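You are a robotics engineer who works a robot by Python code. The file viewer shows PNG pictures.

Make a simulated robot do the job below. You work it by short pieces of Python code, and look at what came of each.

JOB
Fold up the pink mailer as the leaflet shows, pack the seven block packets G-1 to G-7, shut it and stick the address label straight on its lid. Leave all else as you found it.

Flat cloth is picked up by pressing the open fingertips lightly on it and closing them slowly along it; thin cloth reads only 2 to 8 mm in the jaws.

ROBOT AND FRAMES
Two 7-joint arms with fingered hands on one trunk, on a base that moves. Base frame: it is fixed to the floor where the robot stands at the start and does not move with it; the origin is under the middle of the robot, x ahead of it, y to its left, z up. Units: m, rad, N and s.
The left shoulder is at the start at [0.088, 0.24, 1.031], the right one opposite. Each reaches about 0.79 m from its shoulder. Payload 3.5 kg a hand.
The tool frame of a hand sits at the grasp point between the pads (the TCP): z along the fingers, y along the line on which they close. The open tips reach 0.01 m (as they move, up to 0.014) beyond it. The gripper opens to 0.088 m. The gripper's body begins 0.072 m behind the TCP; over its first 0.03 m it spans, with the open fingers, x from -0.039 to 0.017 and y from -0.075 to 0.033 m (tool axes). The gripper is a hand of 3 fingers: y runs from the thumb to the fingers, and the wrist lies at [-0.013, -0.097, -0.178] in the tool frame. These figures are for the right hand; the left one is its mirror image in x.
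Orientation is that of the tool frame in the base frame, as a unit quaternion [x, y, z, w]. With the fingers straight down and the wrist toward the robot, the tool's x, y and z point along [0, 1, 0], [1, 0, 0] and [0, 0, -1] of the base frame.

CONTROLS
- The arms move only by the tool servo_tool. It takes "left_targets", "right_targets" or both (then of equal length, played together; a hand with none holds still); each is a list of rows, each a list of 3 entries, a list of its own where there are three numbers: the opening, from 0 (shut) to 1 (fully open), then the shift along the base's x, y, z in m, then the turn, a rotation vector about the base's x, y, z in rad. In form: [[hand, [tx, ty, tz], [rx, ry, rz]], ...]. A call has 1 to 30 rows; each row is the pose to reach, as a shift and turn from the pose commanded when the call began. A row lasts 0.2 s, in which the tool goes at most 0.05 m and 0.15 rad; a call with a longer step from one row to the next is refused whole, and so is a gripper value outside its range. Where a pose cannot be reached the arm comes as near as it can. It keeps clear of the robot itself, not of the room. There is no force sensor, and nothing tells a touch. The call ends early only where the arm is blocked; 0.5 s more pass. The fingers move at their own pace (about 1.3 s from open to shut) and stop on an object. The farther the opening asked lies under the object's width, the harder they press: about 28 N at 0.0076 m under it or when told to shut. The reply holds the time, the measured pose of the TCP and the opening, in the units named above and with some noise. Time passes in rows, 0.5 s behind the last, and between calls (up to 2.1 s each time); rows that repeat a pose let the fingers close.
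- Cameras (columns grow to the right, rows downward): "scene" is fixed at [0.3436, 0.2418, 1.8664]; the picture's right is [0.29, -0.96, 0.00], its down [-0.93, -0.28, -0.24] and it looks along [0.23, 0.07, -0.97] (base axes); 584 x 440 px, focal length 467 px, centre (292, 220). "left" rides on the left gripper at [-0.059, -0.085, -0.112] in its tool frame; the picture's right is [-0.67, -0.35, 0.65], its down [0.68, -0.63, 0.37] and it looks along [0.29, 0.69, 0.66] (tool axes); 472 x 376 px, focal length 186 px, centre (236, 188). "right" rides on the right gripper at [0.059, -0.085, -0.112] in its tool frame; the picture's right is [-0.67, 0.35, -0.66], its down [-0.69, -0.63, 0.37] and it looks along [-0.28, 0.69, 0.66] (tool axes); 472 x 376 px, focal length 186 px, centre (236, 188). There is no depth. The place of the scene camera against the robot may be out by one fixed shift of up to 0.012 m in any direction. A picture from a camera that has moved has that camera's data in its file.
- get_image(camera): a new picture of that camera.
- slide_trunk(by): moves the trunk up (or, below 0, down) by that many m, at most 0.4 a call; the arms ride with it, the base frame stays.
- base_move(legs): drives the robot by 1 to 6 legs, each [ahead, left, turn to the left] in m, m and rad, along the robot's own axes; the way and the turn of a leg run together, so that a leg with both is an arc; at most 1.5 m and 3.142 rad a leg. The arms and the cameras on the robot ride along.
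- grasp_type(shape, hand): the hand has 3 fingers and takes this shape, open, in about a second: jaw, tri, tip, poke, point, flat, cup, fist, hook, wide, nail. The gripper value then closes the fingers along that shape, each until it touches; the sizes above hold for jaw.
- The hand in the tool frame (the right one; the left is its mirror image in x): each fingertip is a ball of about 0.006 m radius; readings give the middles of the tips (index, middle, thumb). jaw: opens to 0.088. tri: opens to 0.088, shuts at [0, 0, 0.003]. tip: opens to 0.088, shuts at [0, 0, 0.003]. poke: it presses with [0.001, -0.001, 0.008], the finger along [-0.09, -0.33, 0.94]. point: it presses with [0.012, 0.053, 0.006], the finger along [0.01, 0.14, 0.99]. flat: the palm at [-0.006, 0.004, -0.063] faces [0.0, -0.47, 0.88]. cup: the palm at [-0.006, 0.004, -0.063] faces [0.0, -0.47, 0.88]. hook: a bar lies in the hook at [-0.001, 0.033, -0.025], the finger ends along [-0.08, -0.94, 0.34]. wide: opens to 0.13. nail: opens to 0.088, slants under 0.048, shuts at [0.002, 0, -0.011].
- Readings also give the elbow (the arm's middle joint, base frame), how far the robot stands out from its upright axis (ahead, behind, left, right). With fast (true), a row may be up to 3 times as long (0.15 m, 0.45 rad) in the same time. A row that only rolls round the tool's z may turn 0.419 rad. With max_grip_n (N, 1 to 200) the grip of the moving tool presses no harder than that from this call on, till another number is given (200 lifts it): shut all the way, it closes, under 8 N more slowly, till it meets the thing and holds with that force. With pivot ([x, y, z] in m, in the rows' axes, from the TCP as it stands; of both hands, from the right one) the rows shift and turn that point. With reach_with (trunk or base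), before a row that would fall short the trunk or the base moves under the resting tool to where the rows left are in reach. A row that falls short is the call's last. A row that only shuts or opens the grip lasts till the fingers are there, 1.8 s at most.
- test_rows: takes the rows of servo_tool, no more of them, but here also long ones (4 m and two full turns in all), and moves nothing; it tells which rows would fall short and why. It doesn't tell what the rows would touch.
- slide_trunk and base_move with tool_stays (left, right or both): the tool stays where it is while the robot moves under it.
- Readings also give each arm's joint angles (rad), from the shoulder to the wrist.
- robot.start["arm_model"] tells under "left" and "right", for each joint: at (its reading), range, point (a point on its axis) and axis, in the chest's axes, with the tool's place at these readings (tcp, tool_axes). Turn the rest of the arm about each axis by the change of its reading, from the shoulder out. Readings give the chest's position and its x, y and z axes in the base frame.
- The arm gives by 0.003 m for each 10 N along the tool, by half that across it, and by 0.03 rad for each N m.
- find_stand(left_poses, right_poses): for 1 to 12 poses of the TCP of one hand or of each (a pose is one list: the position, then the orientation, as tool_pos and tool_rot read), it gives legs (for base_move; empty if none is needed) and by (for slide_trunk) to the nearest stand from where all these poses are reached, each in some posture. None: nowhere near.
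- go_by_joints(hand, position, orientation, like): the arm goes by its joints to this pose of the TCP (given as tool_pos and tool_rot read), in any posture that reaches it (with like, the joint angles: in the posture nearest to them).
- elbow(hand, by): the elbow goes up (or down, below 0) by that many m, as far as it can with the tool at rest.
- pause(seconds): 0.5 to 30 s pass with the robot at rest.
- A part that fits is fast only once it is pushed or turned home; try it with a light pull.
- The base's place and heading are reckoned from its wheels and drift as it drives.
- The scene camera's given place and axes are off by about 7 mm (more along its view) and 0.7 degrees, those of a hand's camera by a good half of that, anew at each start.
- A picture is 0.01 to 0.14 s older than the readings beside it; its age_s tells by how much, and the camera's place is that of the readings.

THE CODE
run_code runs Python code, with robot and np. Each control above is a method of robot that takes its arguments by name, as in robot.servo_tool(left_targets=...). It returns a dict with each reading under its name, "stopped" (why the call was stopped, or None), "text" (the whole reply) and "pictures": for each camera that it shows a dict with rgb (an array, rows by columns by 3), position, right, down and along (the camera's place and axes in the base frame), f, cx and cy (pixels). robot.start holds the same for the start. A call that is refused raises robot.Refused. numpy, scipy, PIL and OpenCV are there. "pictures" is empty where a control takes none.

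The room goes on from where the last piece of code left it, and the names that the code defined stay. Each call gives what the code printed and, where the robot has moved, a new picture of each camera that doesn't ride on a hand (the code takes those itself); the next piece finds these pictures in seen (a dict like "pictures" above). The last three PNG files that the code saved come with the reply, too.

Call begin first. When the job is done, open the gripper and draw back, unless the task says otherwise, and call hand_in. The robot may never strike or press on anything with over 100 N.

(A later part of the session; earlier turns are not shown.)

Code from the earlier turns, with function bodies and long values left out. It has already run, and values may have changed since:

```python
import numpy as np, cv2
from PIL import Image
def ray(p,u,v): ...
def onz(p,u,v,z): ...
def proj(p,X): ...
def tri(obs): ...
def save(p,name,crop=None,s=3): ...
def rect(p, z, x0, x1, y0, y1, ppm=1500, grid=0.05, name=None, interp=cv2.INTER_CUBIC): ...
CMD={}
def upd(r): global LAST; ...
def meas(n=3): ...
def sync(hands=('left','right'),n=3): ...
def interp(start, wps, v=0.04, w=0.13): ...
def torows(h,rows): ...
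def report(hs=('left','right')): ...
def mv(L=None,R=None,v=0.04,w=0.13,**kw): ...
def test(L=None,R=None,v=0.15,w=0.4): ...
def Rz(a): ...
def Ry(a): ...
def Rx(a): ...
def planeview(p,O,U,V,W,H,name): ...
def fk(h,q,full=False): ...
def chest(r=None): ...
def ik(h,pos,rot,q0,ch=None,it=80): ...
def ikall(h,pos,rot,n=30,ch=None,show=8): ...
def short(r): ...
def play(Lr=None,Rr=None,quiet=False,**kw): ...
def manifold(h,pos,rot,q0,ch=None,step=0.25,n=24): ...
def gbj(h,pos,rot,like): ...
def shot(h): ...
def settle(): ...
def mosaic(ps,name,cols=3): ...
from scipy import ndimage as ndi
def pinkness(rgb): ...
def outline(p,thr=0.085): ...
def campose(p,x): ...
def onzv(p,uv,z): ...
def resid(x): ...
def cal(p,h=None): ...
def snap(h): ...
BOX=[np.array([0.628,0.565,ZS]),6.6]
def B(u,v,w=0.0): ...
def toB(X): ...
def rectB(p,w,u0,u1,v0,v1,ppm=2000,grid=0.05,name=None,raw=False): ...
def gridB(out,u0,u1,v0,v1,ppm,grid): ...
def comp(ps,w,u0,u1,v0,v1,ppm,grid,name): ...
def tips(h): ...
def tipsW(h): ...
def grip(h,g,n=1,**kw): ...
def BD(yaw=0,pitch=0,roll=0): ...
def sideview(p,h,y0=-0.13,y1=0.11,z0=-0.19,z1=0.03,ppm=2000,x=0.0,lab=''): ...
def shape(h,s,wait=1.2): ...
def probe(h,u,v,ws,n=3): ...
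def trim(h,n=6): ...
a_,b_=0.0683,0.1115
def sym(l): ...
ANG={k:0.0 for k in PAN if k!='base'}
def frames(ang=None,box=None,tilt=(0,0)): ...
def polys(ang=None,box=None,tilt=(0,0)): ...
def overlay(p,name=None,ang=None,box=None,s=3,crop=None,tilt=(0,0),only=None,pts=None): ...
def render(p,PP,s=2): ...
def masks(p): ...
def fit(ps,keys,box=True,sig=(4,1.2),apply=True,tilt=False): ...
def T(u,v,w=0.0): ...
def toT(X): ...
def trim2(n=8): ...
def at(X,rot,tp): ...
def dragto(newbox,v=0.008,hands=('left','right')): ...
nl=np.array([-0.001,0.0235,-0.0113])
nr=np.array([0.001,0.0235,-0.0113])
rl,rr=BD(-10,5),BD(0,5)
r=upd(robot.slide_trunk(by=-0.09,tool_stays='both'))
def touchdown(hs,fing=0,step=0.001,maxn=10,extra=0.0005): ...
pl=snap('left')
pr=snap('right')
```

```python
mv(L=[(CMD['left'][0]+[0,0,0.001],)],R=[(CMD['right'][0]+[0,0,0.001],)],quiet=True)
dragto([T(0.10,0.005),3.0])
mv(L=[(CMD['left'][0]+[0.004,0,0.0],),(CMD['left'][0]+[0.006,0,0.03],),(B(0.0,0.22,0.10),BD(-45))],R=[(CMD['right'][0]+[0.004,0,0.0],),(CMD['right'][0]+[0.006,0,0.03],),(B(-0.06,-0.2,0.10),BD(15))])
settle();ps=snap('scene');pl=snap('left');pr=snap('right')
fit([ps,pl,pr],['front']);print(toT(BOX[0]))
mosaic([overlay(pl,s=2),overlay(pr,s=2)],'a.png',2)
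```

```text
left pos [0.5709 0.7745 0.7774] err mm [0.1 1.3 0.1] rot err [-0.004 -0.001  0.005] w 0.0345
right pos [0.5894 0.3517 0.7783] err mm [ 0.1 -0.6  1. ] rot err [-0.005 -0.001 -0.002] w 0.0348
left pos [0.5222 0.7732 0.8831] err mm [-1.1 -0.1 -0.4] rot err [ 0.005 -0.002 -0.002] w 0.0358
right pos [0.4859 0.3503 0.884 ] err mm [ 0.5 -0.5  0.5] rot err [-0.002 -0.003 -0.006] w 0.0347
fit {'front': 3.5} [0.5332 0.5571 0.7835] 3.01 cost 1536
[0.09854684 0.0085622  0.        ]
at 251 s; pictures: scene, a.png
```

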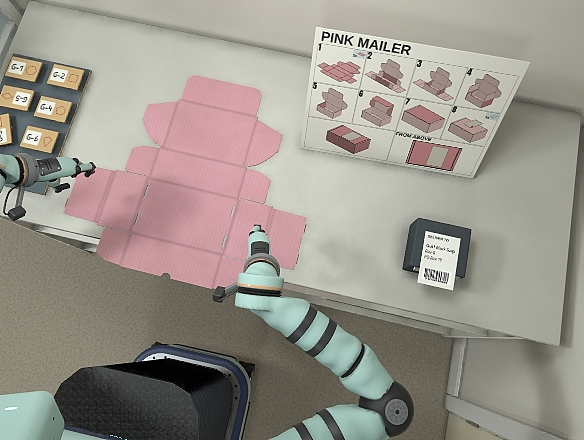

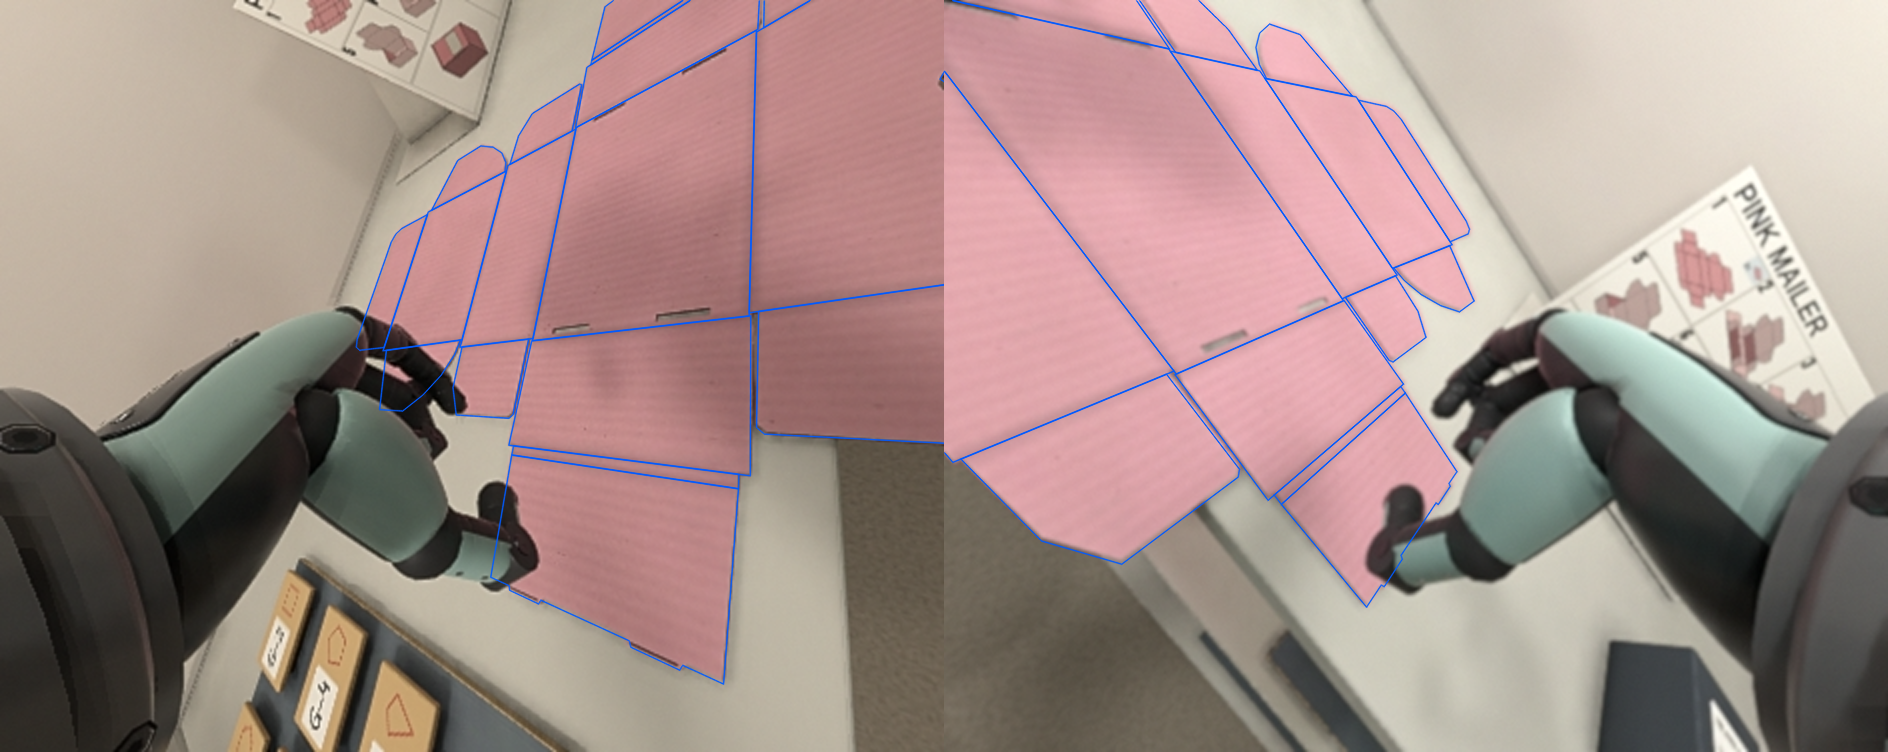

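```python
shape('left','jaw',0)
mv(R=[(None,None,0.5)],L=[(B(0.0,0.20,0.07),BD(-80),0.5)],quiet=True);settle()
th_r=np.array([0.0005,-0.0285,-0.0118]);print(tips('right'))
rr=BD(10,-25)
def fw(th,r=0.068,v=-0.05,off=0.0075):
    t=np.radians(th);return B(-a_-r*np.cos(t)-off*np.sin(t),v,r*np.sin(t)-off*np.cos(t))
mv(R=[(at(B(-0.175,-0.05,0.04),rr,th_r),rr),(at(B(-0.172,-0.05,-0.011),rr,th_r),rr),(at(B(-0.137,-0.05,-0.011),rr,th_r),rr,None,3)],v=0.03)
print(LAST['right_elbow'],LAST['right_joint angles'])
mv(R=[(at(fw(t),rr,th_r),rr) for t in(0,5,10,15,20,25)])
settle();ps=snap('scene');pl=snap('left');pr=snap('right')
mosaic([overlay(pl,s=2),overlay(pr,s=2)],'a.png',2)
```

```text
[[-0.0001  0.0282 -0.0107]
 [-0.0073 -0.003  -0.0398]
 [-0.0003 -0.0272 -0.0109]]
right pos [0.43   0.5069 0.774 ] err mm [0.9 0.5 0.1] rot err [ 0.002  0.003 -0.003] w 0.0431
[0.2943, 0.1702, 0.8864] [0.944, 0.665, -1.267, 2.238, 0.387, -1.915, 2.068]
right pos [0.4323 0.5073 0.8075] err mm [-0.7  0.7  0.7] rot err [ 0.002  0.004 -0.002] w 0.0438
at 259 s; pictures: scene, a.png
```

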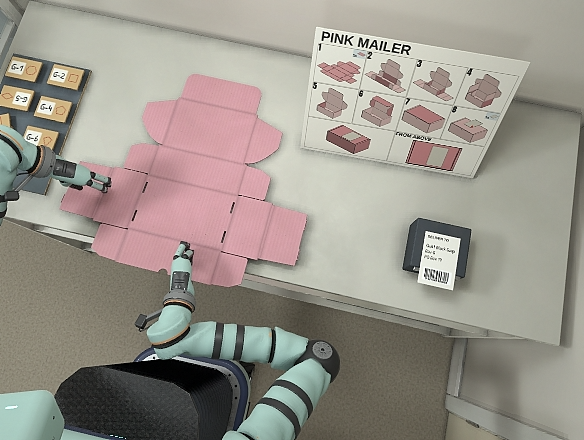

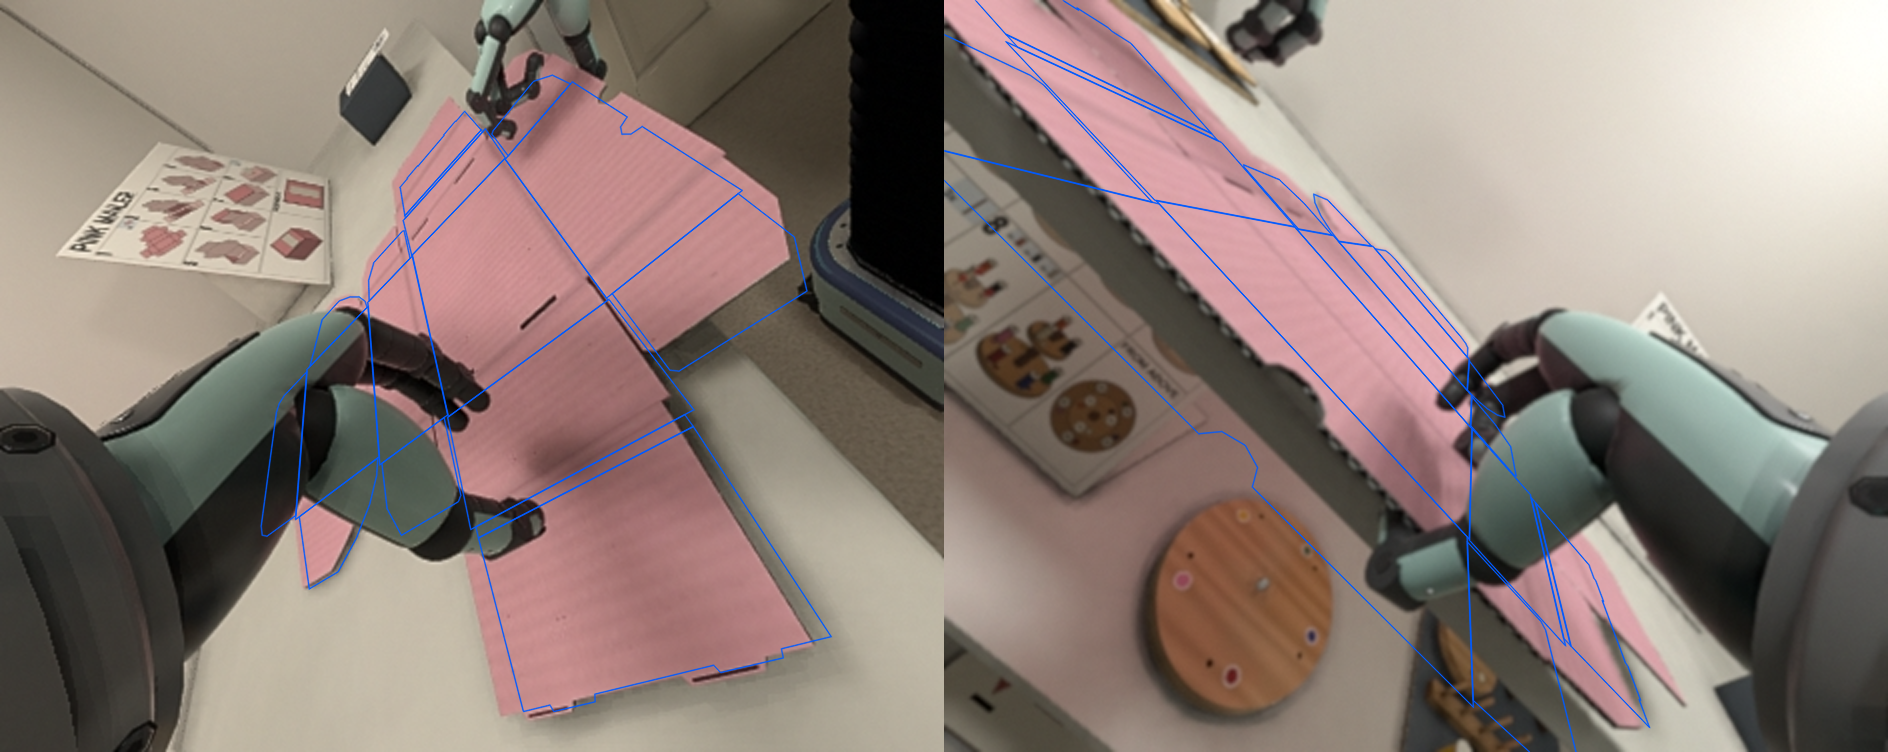

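```python
def fit6(ps,keys,tilt0=(0,0),sig=(4,1.5),box0=None,ang0=None,free=(1,1,1,1,1,1)):
    box0=box0 or BOX;A0={**ANG,**(ang0 or {})}
    M=[masks(p) for p in ps];x=np.array([A0[k] for k in keys]+list(box0[0]*1000)+[box0[1]]+list(tilt0),float);nk=len(keys);xi=x.copy()
    idx=list(range(nk))+[nk+i for i in range(6) if free[i]]
    def un(x): return {**A0,**dict(zip(keys,x[:nk]))},[x[nk:nk+3]/1000,x[nk+3]],tuple(x[nk+4:])
    st=np.array([1.0]*nk+[1,1,1,.3,.4,.4])
    for sg in sig:
        def res(x):
            PP=polys(*un(x));return np.concatenate([cv2.GaussianBlur((render(p,PP,3)-pk)*ok,(0,0),sg)[::2,::2].ravel() for p,(pk,ok) in zip(ps,M)]+[(x-xi)*0.003])
        lam=1e-2;r=res(x);E=np.eye(len(x))
        for it in range(12):
            J=np.stack([(res(x+E[i]*st[i])-res(x-E[i]*st[i]))/(2*st[i]) for i in idx],1)
            A=J.T@J;g=J.T@r;ok=False
            for t in range(5):
                dx=np.zeros(len(x));dx[idx]=-np.linalg.solve(A+lam*np.diag(np.diag(A))+1e-6*np.eye(len(idx)),g);dx*=min(1,15/np.abs(dx).max());r2=res(x+dx)
                if r2@r2<r@r: x=x+dx;r=r2;lam/=3;ok=True;break
                lam*=6
            if not ok or np.abs(dx).max()<0.1: break
    an,bx,ti=un(x)
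    print('fit6',{k:round(float(an[k]),1) for k in keys},np.round(bx[0],4),round(bx[1],2),np.round(ti,1),'cost %.0f'%(r@r))
    return an,bx,ti
an,bx,ti=fit6([ps,pl,pr],['front','back','lid','tuck','outL','outR'],(4,0),box0=[BOX[0]+[0,0,0.017],BOX[1]],ang0={'front':2})
mosaic([overlay(pl,s=2,ang=an,box=bx,tilt=ti),overlay(pr,s=2,ang=an,box=bx,tilt=ti)],'a.png',2)
```

```text
fit6 {'front': 1.2, 'back': 0.1, 'lid': 4.0, 'tuck': -1.3, 'outL': -0.1, 'outR': -0.4} [0.5361 0.5571 0.8027] 3.0 [ 5.1 -0.2] cost 4478
at 259 s; pictures: a.png
```

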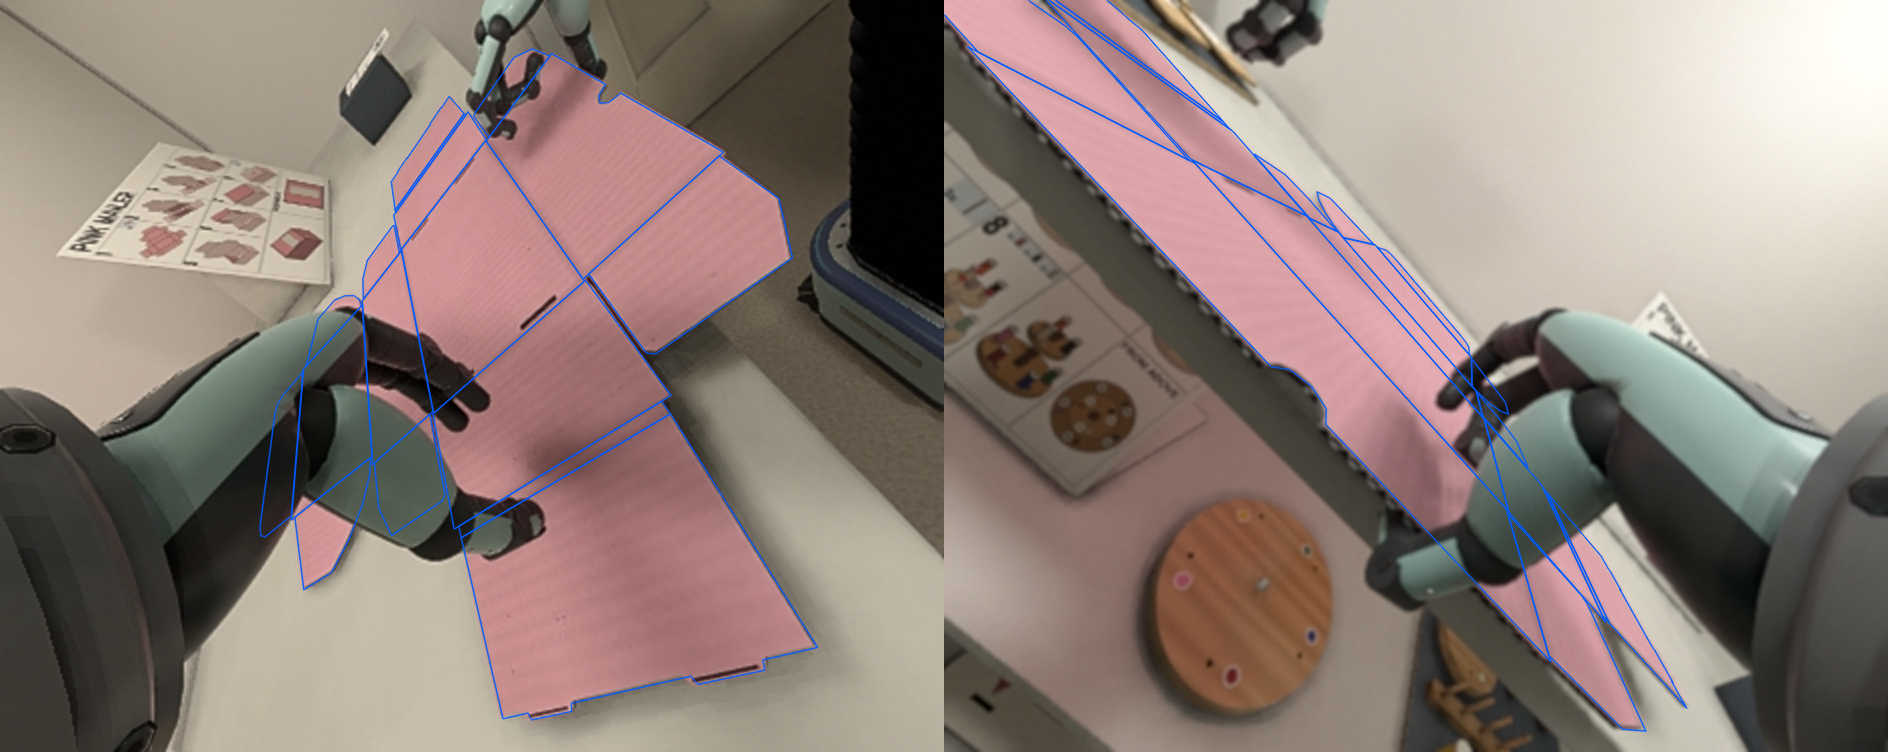

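```python
mv(R=[(at(fw(t),rr,th_r),rr) for t in(20,15,10,5,0,-2)],quiet=True)
settle();ANG['front']=0;fit([snap('scene'),snap('left')],[])
mv(L=[(B(-0.02,0.06,0.04),BD(-90)),(B(-0.02,0.06,0.006),None,None,4)])
mv(R=[(at(fw(t),rr,th_r),rr) for t in range(0,61,6)])
settle();ps=snap('scene');pl=snap('left');pr=snap('right')
ANG['front']=60;fit([ps,pl,pr],['front','feL','feR'])
o1=overlay(pl,s=2);o2=overlay(pr,s=2)
mv(R=[(at(fw(t),rr,th_r),rr) for t in range(54,-1,-6)])
settle();ps=snap('scene');pl=snap('left');pr=snap('right')
ANG['front']=30;fit([ps,pl,pr],['front','feL','feR'])
mosaic([o1,o2,overlay(pl,s=2),overlay(pr,s=2)],'a.png',2)
```

```text
fit {} [0.5353 0.557  0.7835] 3.02 cost 996
left pos [0.5118 0.6162 0.7942] err mm [-0.3  0.3  4.7] rot err [ 0.002 -0.002  0.003] w 0.0435
right pos [0.4585 0.508  0.8393] err mm [-0.9  0.2 -0.7] rot err [-0.     0.    -0.004] w 0.0442
fit {'front': 47.2, 'feL': 4.2, 'feR': 3.2} [0.5443 0.5565 0.7835] 3.78 cost 5149
right pos [0.4408 0.5032 0.7801] err mm [-1.  -0.9  2.7] rot err [ 0.002  0.003 -0.003] w 0.0442
fit {'front': 20.0, 'feL': 14.6, 'feR': 5.8} [0.5377 0.5569 0.7835] 3.96 cost 5579
at 270 s; pictures: scene, a.png
```

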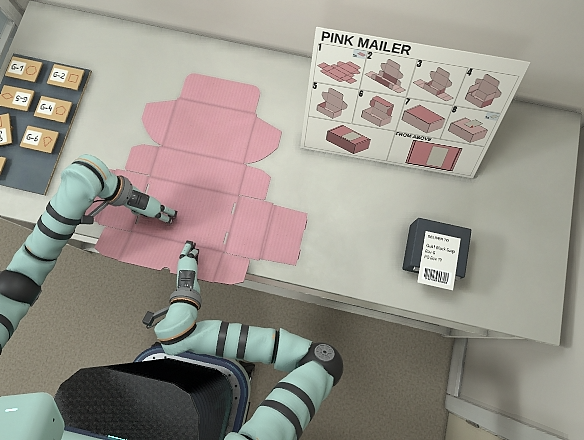

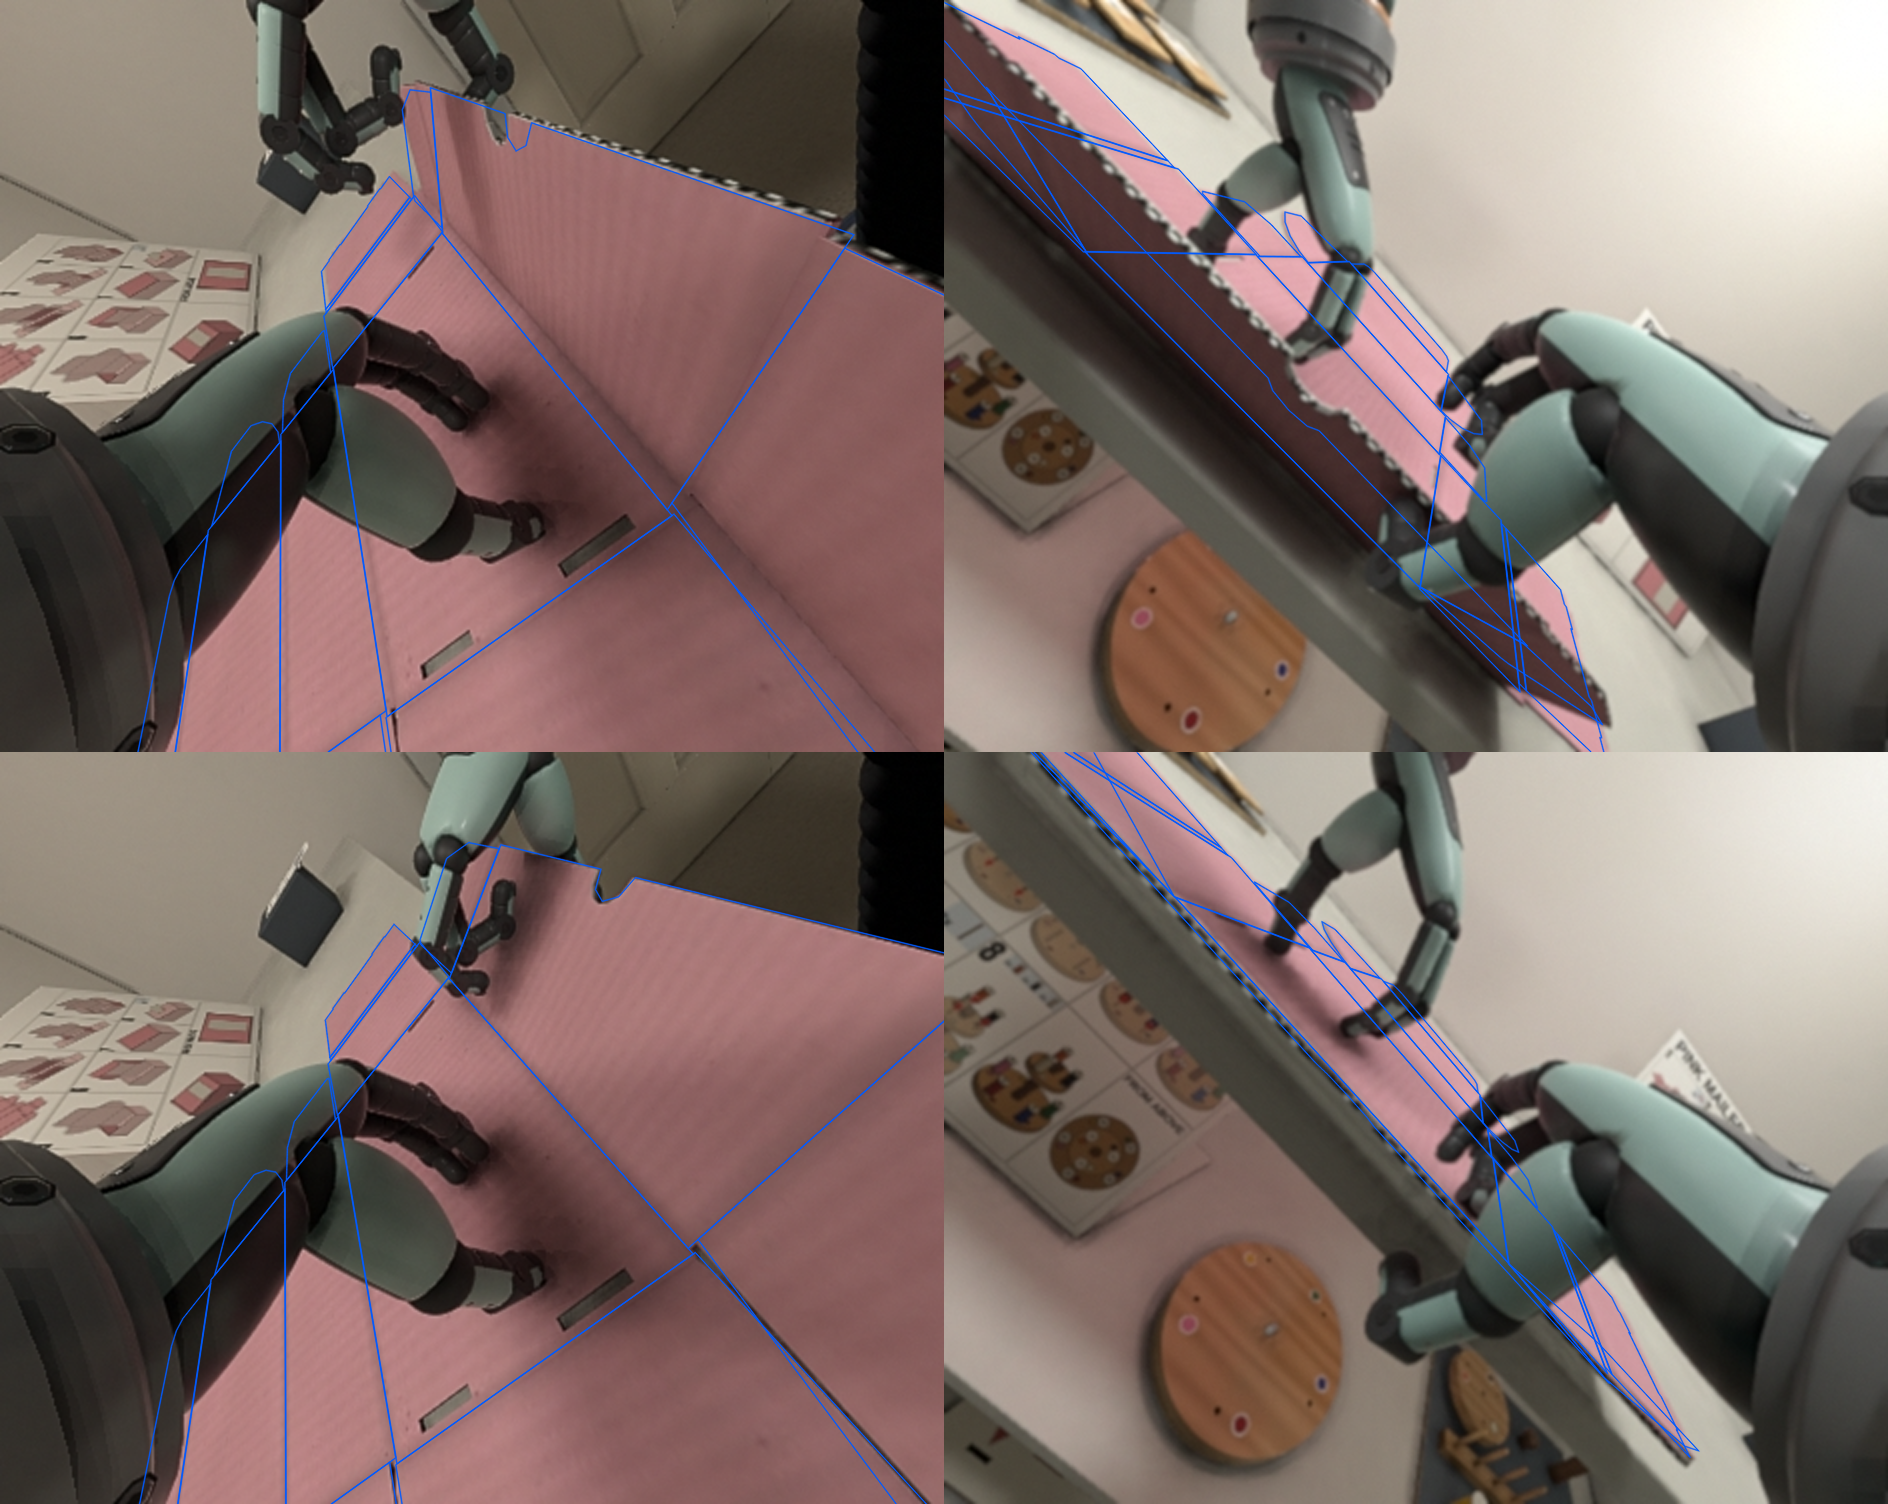

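```python
def masks(p):
    a=p['rgb'].astype(float);k=pinkness(p['rgb'])
    pk=np.clip((k-0.045)/0.07,0,1)
    rob=((k<-0.035)&(a[...,1]>a[...,0]+8))|((a.max(2)<85)&(k<0.125))
    rob=ndi.binary_dilation(ndi.binary_closing(ndi.binary_opening(rob,iterations=1),iterations=2),iterations=2)
    return pk,~rob
def look(keys=(),box=True,cams=('scene','left','right'),show=True,**init):
    global ps,pl,pr
    settle();ps=snap('scene');pl=snap('left');pr=snap('right');ANG.update(init)
    D={'scene':ps,'left':pl,'right':pr}
    if keys or box: fit([D[c] for c in cams],list(keys),box=box)
    if show: show3()
def show3(name='a.png',**kw):
    c=proj(ps,B(0.04,0,0.04));x0=int(np.clip(c[0]-157,0,584-315));y0=int(np.clip(c[1]-125,0,440-251))
    o=cv2.resize(overlay(ps,s=3,crop=(x0,y0,x0+315,y0+251),**kw),(944,752))
    raw=cv2.resize(ps['rgb'][y0:y0+251,x0:x0+315],(944,752),interpolation=cv2.INTER_CUBIC)
    mosaic([overlay(pl,s=2,**kw),overlay(pr,s=2,**kw),o,raw],name,2)
ANG.update(feL=0,feR=0);BOX[:]=[np.array([0.5377,0.5569,0.7835]),3.9]
mv(R=[(at(fw(t,v=-0.04),rr,th_r),rr) for t in range(6,97,6)])
look(['front'],front=90,show=False);o1=overlay(pl,s=2)
mv(R=[(at(fw(84,r=0.072,v=-0.04),rr,th_r),rr),(at(fw(76,r=0.080,v=-0.04),rr,th_r),rr),(at(fw(70,r=0.09,v=-0.04),rr,th_r),rr),(at(fw(66,r=0.12,v=-0.04),rr,th_r),rr)])
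look(['front'],front=65)
Image.fromarray(o1).save('b.png')
```

```text
right pos [0.5019 0.5189 0.8541] err mm [-0.2  0.1  0.8] rot err [ 0.001  0.004 -0.003] w 0.0439
fit {'front': 89.4} [0.5397 0.5586 0.7835] 4.63 cost 2637
right pos [0.4481 0.5144 0.8924] err mm [-1.4 -0.8  1. ] rot err [ 0.003  0.005 -0.003] w 0.0441
fit {'front': 61.2} [0.5398 0.5577 0.7835] 4.61 cost 3912
at 276 s; pictures: scene, a.png, b.png
```

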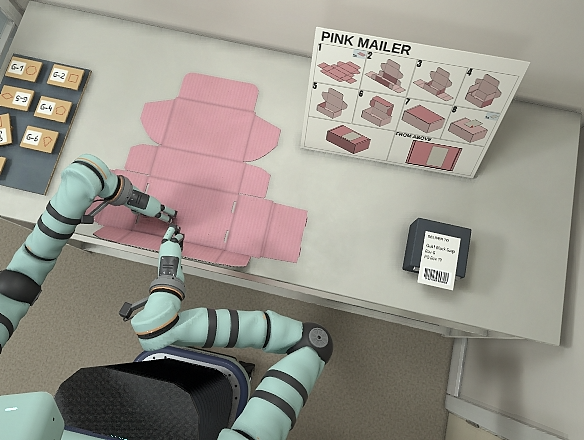

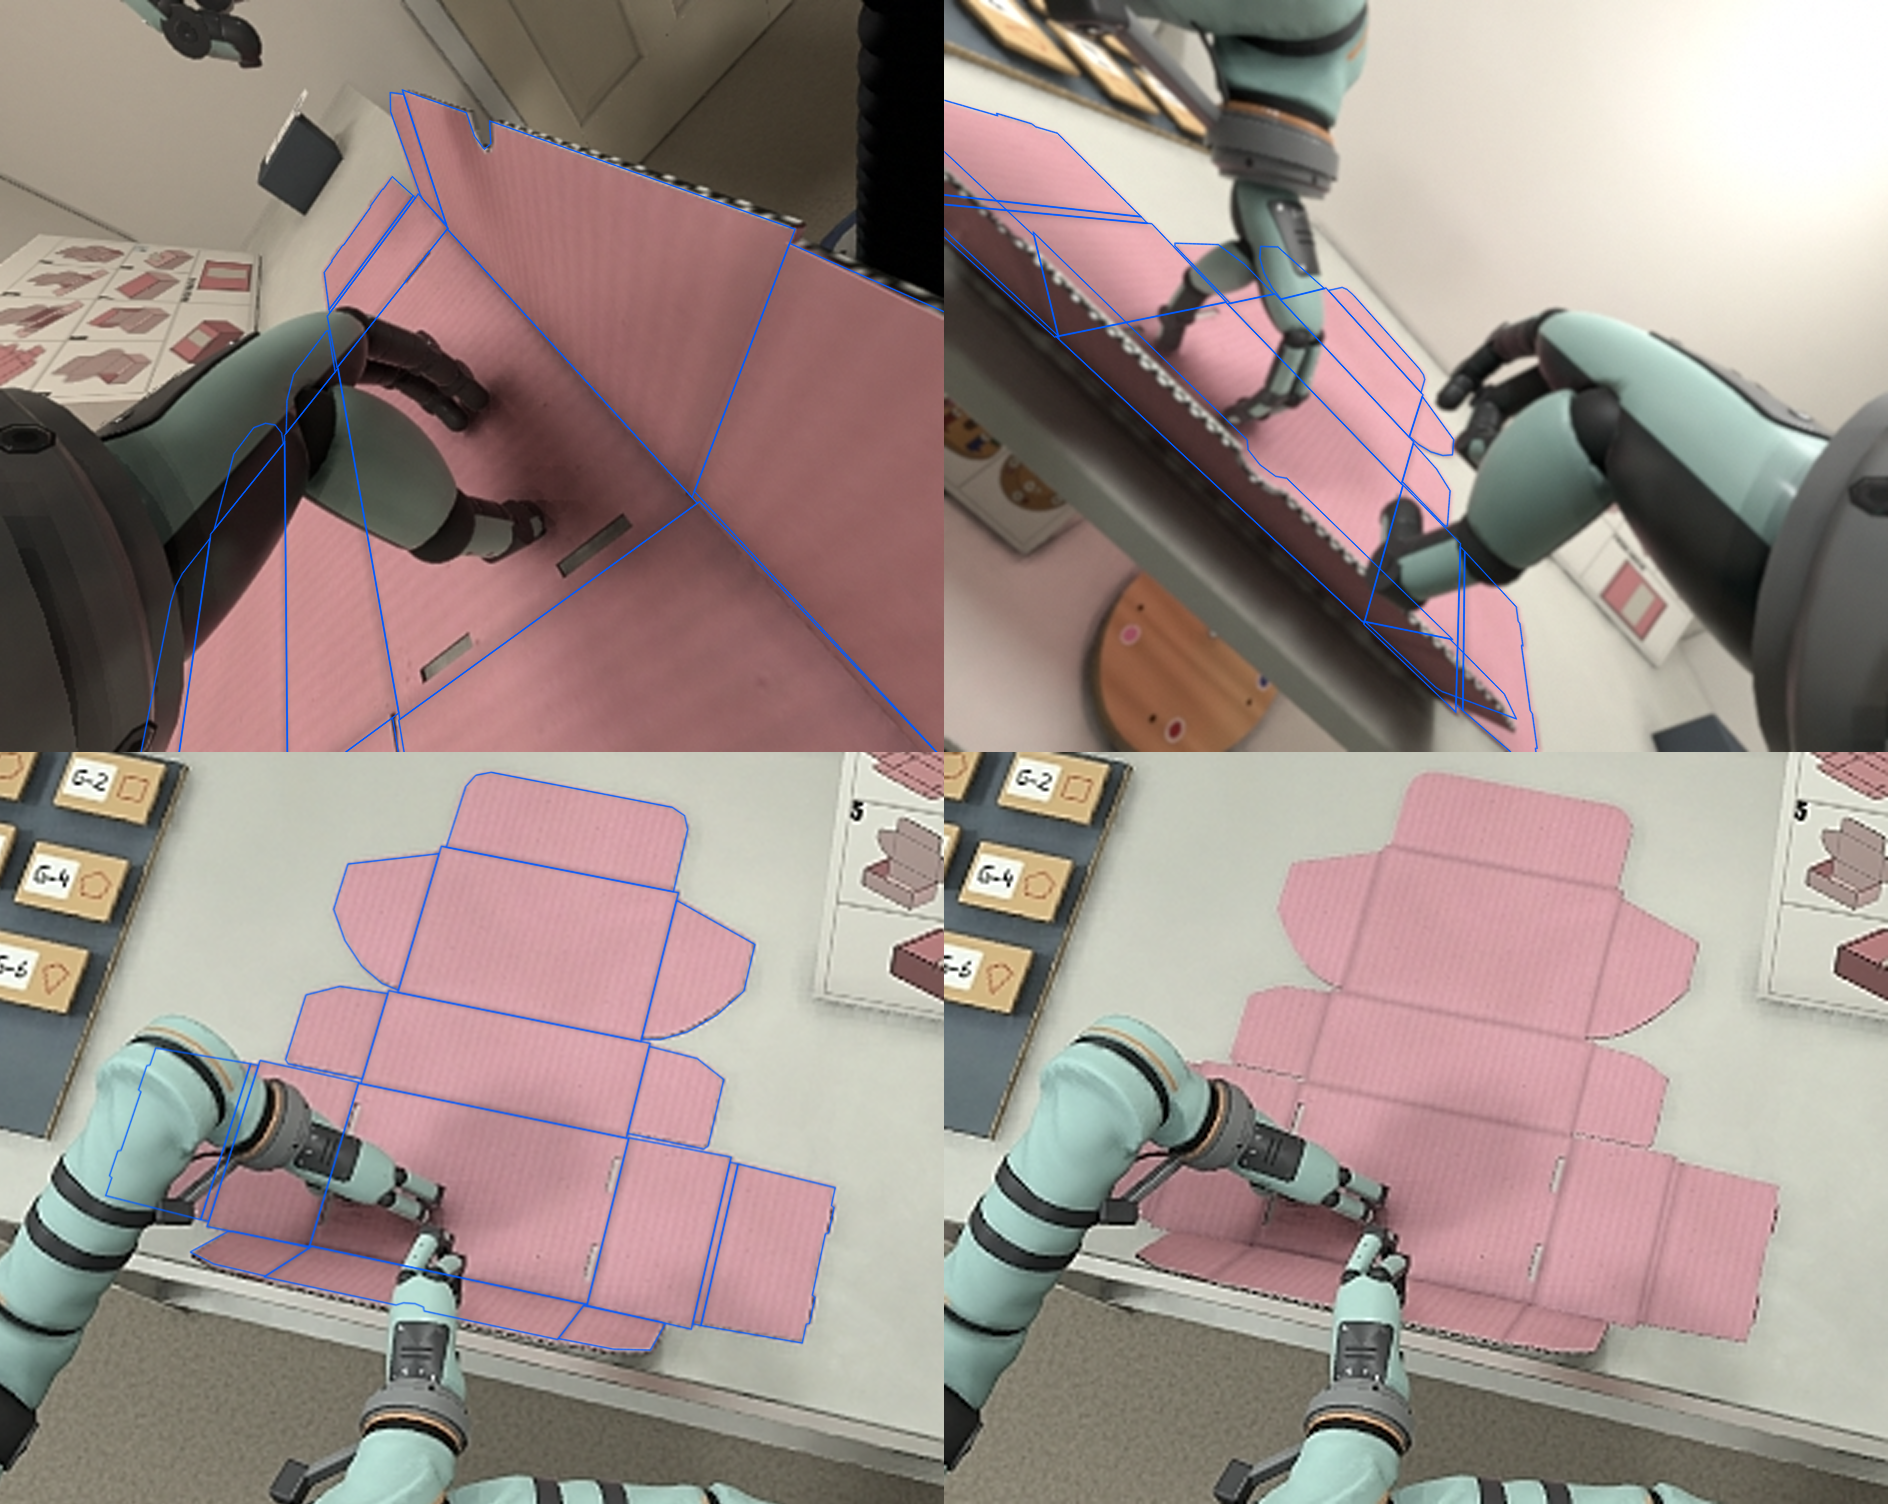

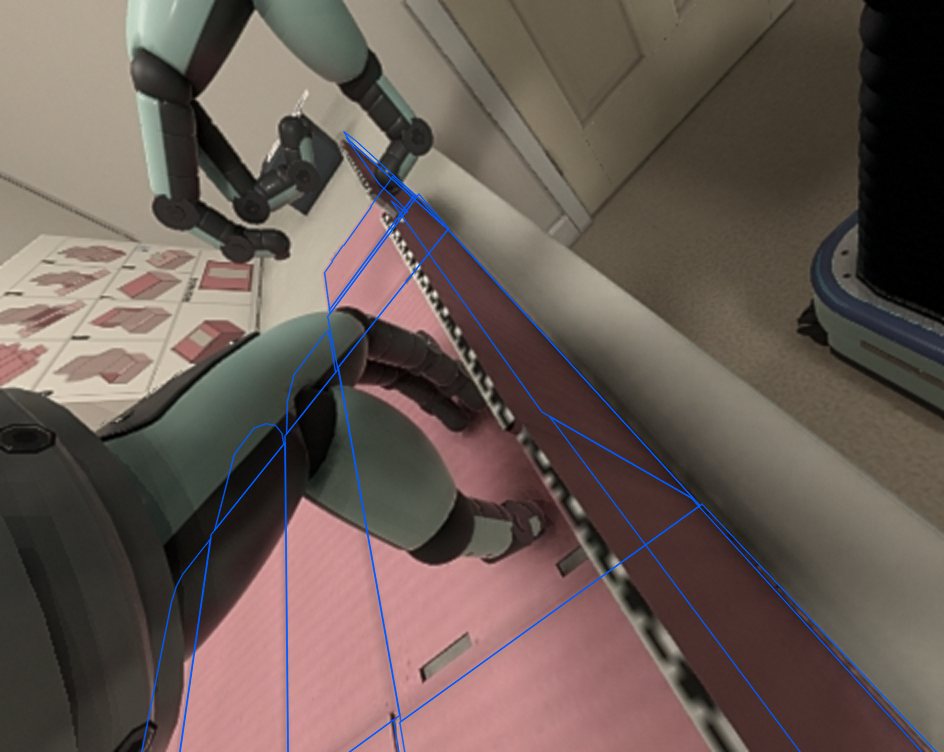

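```python
p1=snap('left');upd(robot.pause(seconds=15));p2=snap('left')
print('diff',np.abs(cv2.GaussianBlur(p1['rgb'].astype(float),(0,0),1.5)-cv2.GaussianBlur(p2['rgb'].astype(float),(0,0),1.5)).max())
mv(L=[(B(-0.02,0.06,0.025),None,None,2),(B(0.04,0.055,0.025),BD(-90),0.85),(None,None,None,3),(B(0.04,0.055,0.005),None,None,4)])
mv(R=[(at(fw(50,r=0.11,v=-0.04),rr,th_r),rr),(at(fw(50,r=0.085,v=-0.04),rr,th_r),rr),(at(fw(56,r=0.07,v=-0.04),rr,th_r),rr)],quiet=True)
rows=[]
for t in range(60,131,5):
    ro=BD(10,-25+max(0,t-90)*0.4);rows.append((at(fw(t,v=-0.04,r=0.069),ro,th_r),ro))
mv(R=rows)
look(['front'],front=128,show=False);o1=overlay(pl,s=2)
upd(robot.pause(seconds=2))
mv(R=rows[::-1][:8]+[(at(fw(90,r=0.075,v=-0.04),rr,th_r),rr),(at(fw(82,r=0.09,v=-0.04),rr,th_r),rr),(at(fw(80,r=0.125,v=-0.04),rr,th_r),rr)])
look(['front'],front=90)
Image.fromarray(o1).save('b.png')
```

```text
diff 115.09359997165348
left pos [0.5749 0.6157 0.7918] err mm [-0.3 -0.   3.3] rot err [-0.006 -0.002 -0.   ] w 0.0743
right pos [0.5415 0.5218 0.8372] err mm [-1.1 -0.7  3.2] rot err [ 0.006  0.001 -0.006] w 0.0433
fit {'front': 126.5} [0.5427 0.5566 0.7835] 5.89 cost 2013
right pos [0.4798 0.5126 0.907 ] err mm [-0.2 -0.7  0.4] rot err [ 0.001  0.002 -0.003] w 0.044
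fit {'front': 93.9} [0.544  0.5549 0.7835] 6.0 cost 3061
at 304 s; pictures: scene, a.png, b.png
```

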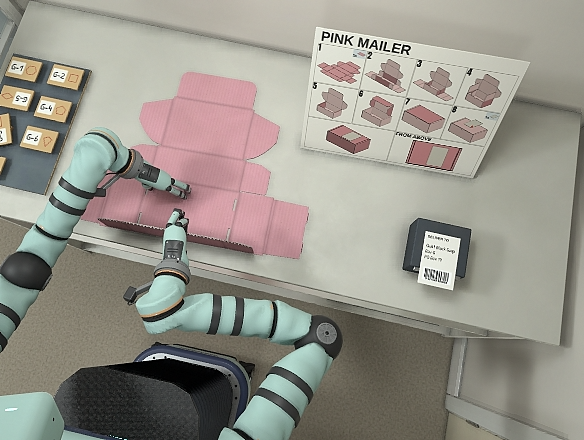

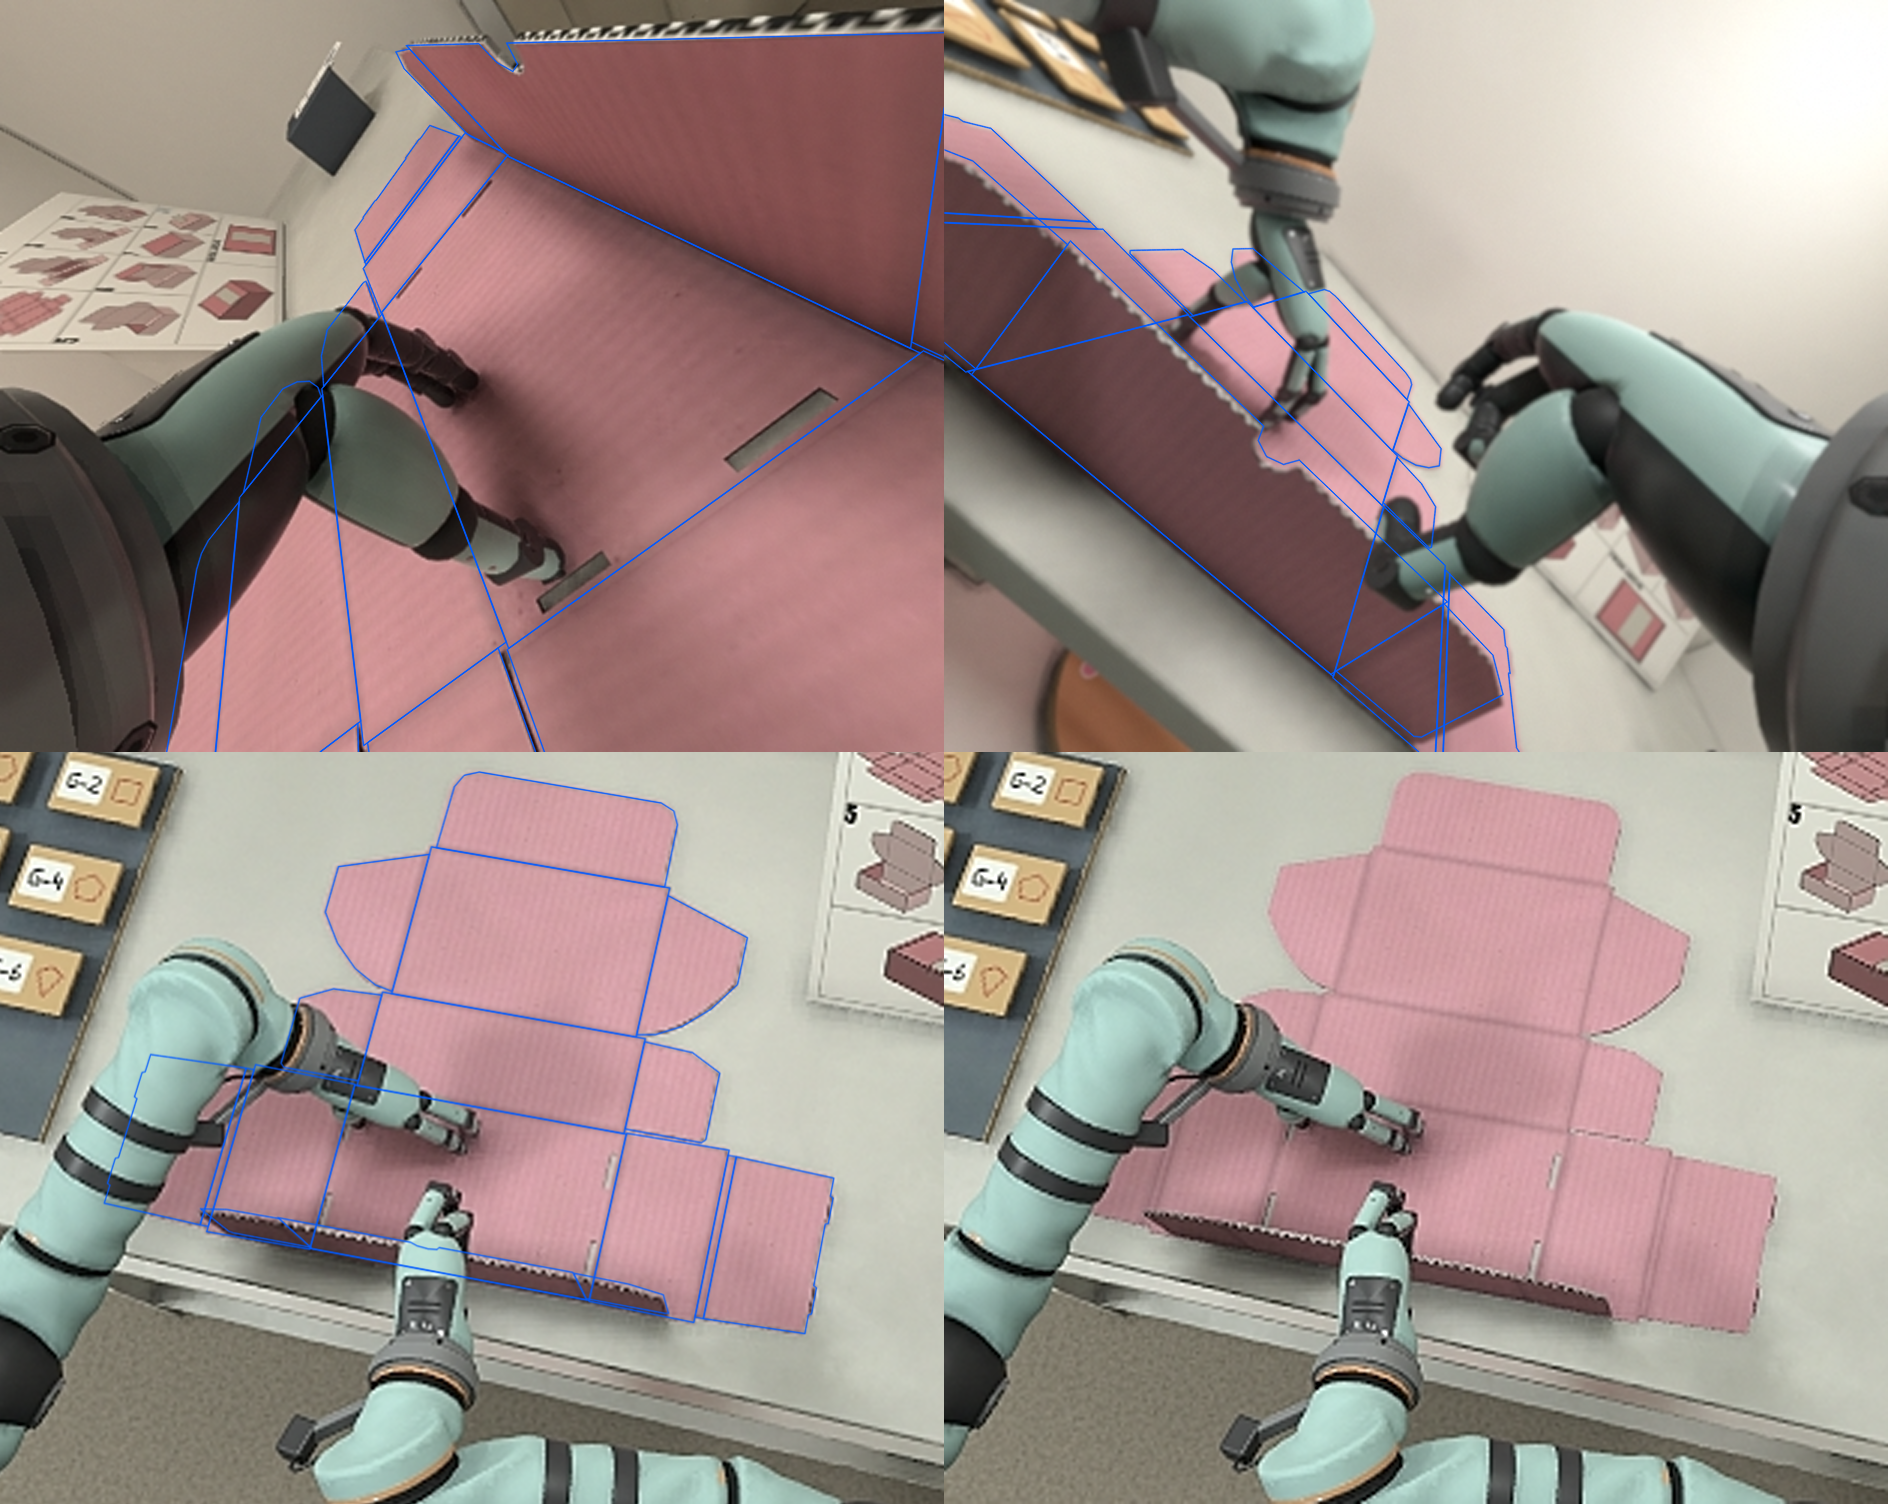

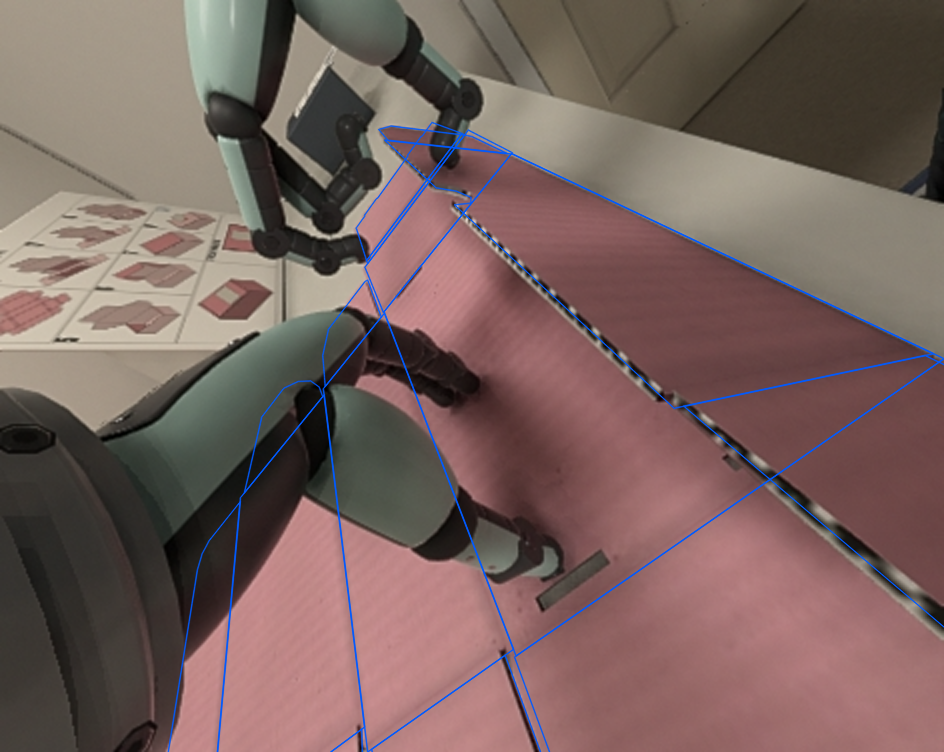

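```python
mv(L=[(B(0.04,0.055,0.03),None,None,2),(B(0.04,0.10,0.13),),(B(0.02,0.25,0.16),BD(-70))],R=[(B(-0.06,-0.1,0.16),),(B(-0.04,-0.25,0.16),BD(30))],quiet=True)
look(['front','feL','feR'])
fl=np.array([0.0088,0.0885,-0.0161]) # left middle tip, flat
c,C=chest()
for d in([0.16,0.0,0],[0.16,0.07,0]):
    ch=(c+d,C);print(d)
    for nm,h,X,ro in(('under','left',at(B(0.165,0.04,0.01),BD(-90,-16),fl),BD(-90,-16)),('push','left',at(B(0.07,0.02,0.06),BD(-100,-16),fl),BD(-100,-16)),('pinch','right',B(-0.066,-0.02,0.05),BD(0)),('pinchup','right',B(-0.03,-0.02,0.18),BD(0,18)),('hold','right',B(-0.03,0.04,0.01),BD(30))):
        q,e,el=ik(h,X,ro,LAST[h+'_joint angles'],ch);print(' ',nm,np.round(q,2),round(e,4),np.round(el,2))
```

```text
fit {'front': 93.3, 'feL': 0.2, 'feR': 1.6} [0.5448 0.5552 0.7835] 6.14 cost 1770
[0.16, 0.0, 0]
  under [ 0.85  0.29  0.1   1.22  1.85 -2.04 -0.62] 0.0001 [0.4  0.82 0.85]
  push [ 0.74  0.39 -0.05  1.62  2.14 -2.17 -0.32] 0.0 [0.37 0.85 0.84]
  pinch [ 1.59  0.54 -1.46  2.39  1.66 -2.39  2.98] 0.0044 [0.55 0.27 1.03]
  pinchup [ 1.92  0.76 -1.22  2.14  2.16 -2.    2.42] 0.0003 [0.54 0.23 1.16]
  hold [ 1.25  0.49 -1.25  2.17  1.1  -1.88  1.85] 0.0003 [0.52 0.25 0.94]
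[0.16, 0.07, 0]
  under [ 0.86  0.17  0.03  1.26  1.71 -1.94 -0.59] 0.0001 [0.4  0.86 0.84]
  push [ 0.77  0.24 -0.13  1.64  1.96 -2.1  -0.29] 0.0 [0.38 0.88 0.83]
  pinch [ 1.31  0.76 -1.29  2.49  1.64 -2.57  2.91] 0.0424 [0.52 0.25 0.98]
  pinchup [ 1.83  1.   -1.15  2.31  2.18 -2.    2.34] 0.0 [0.52 0.23 1.15]
  hold [ 1.12  0.71 -1.18  2.36  1.07 -1.83  1.76] 0.0001 [0.49 0.24 0.93]
at 307 s; pictures: scene, a.png
```

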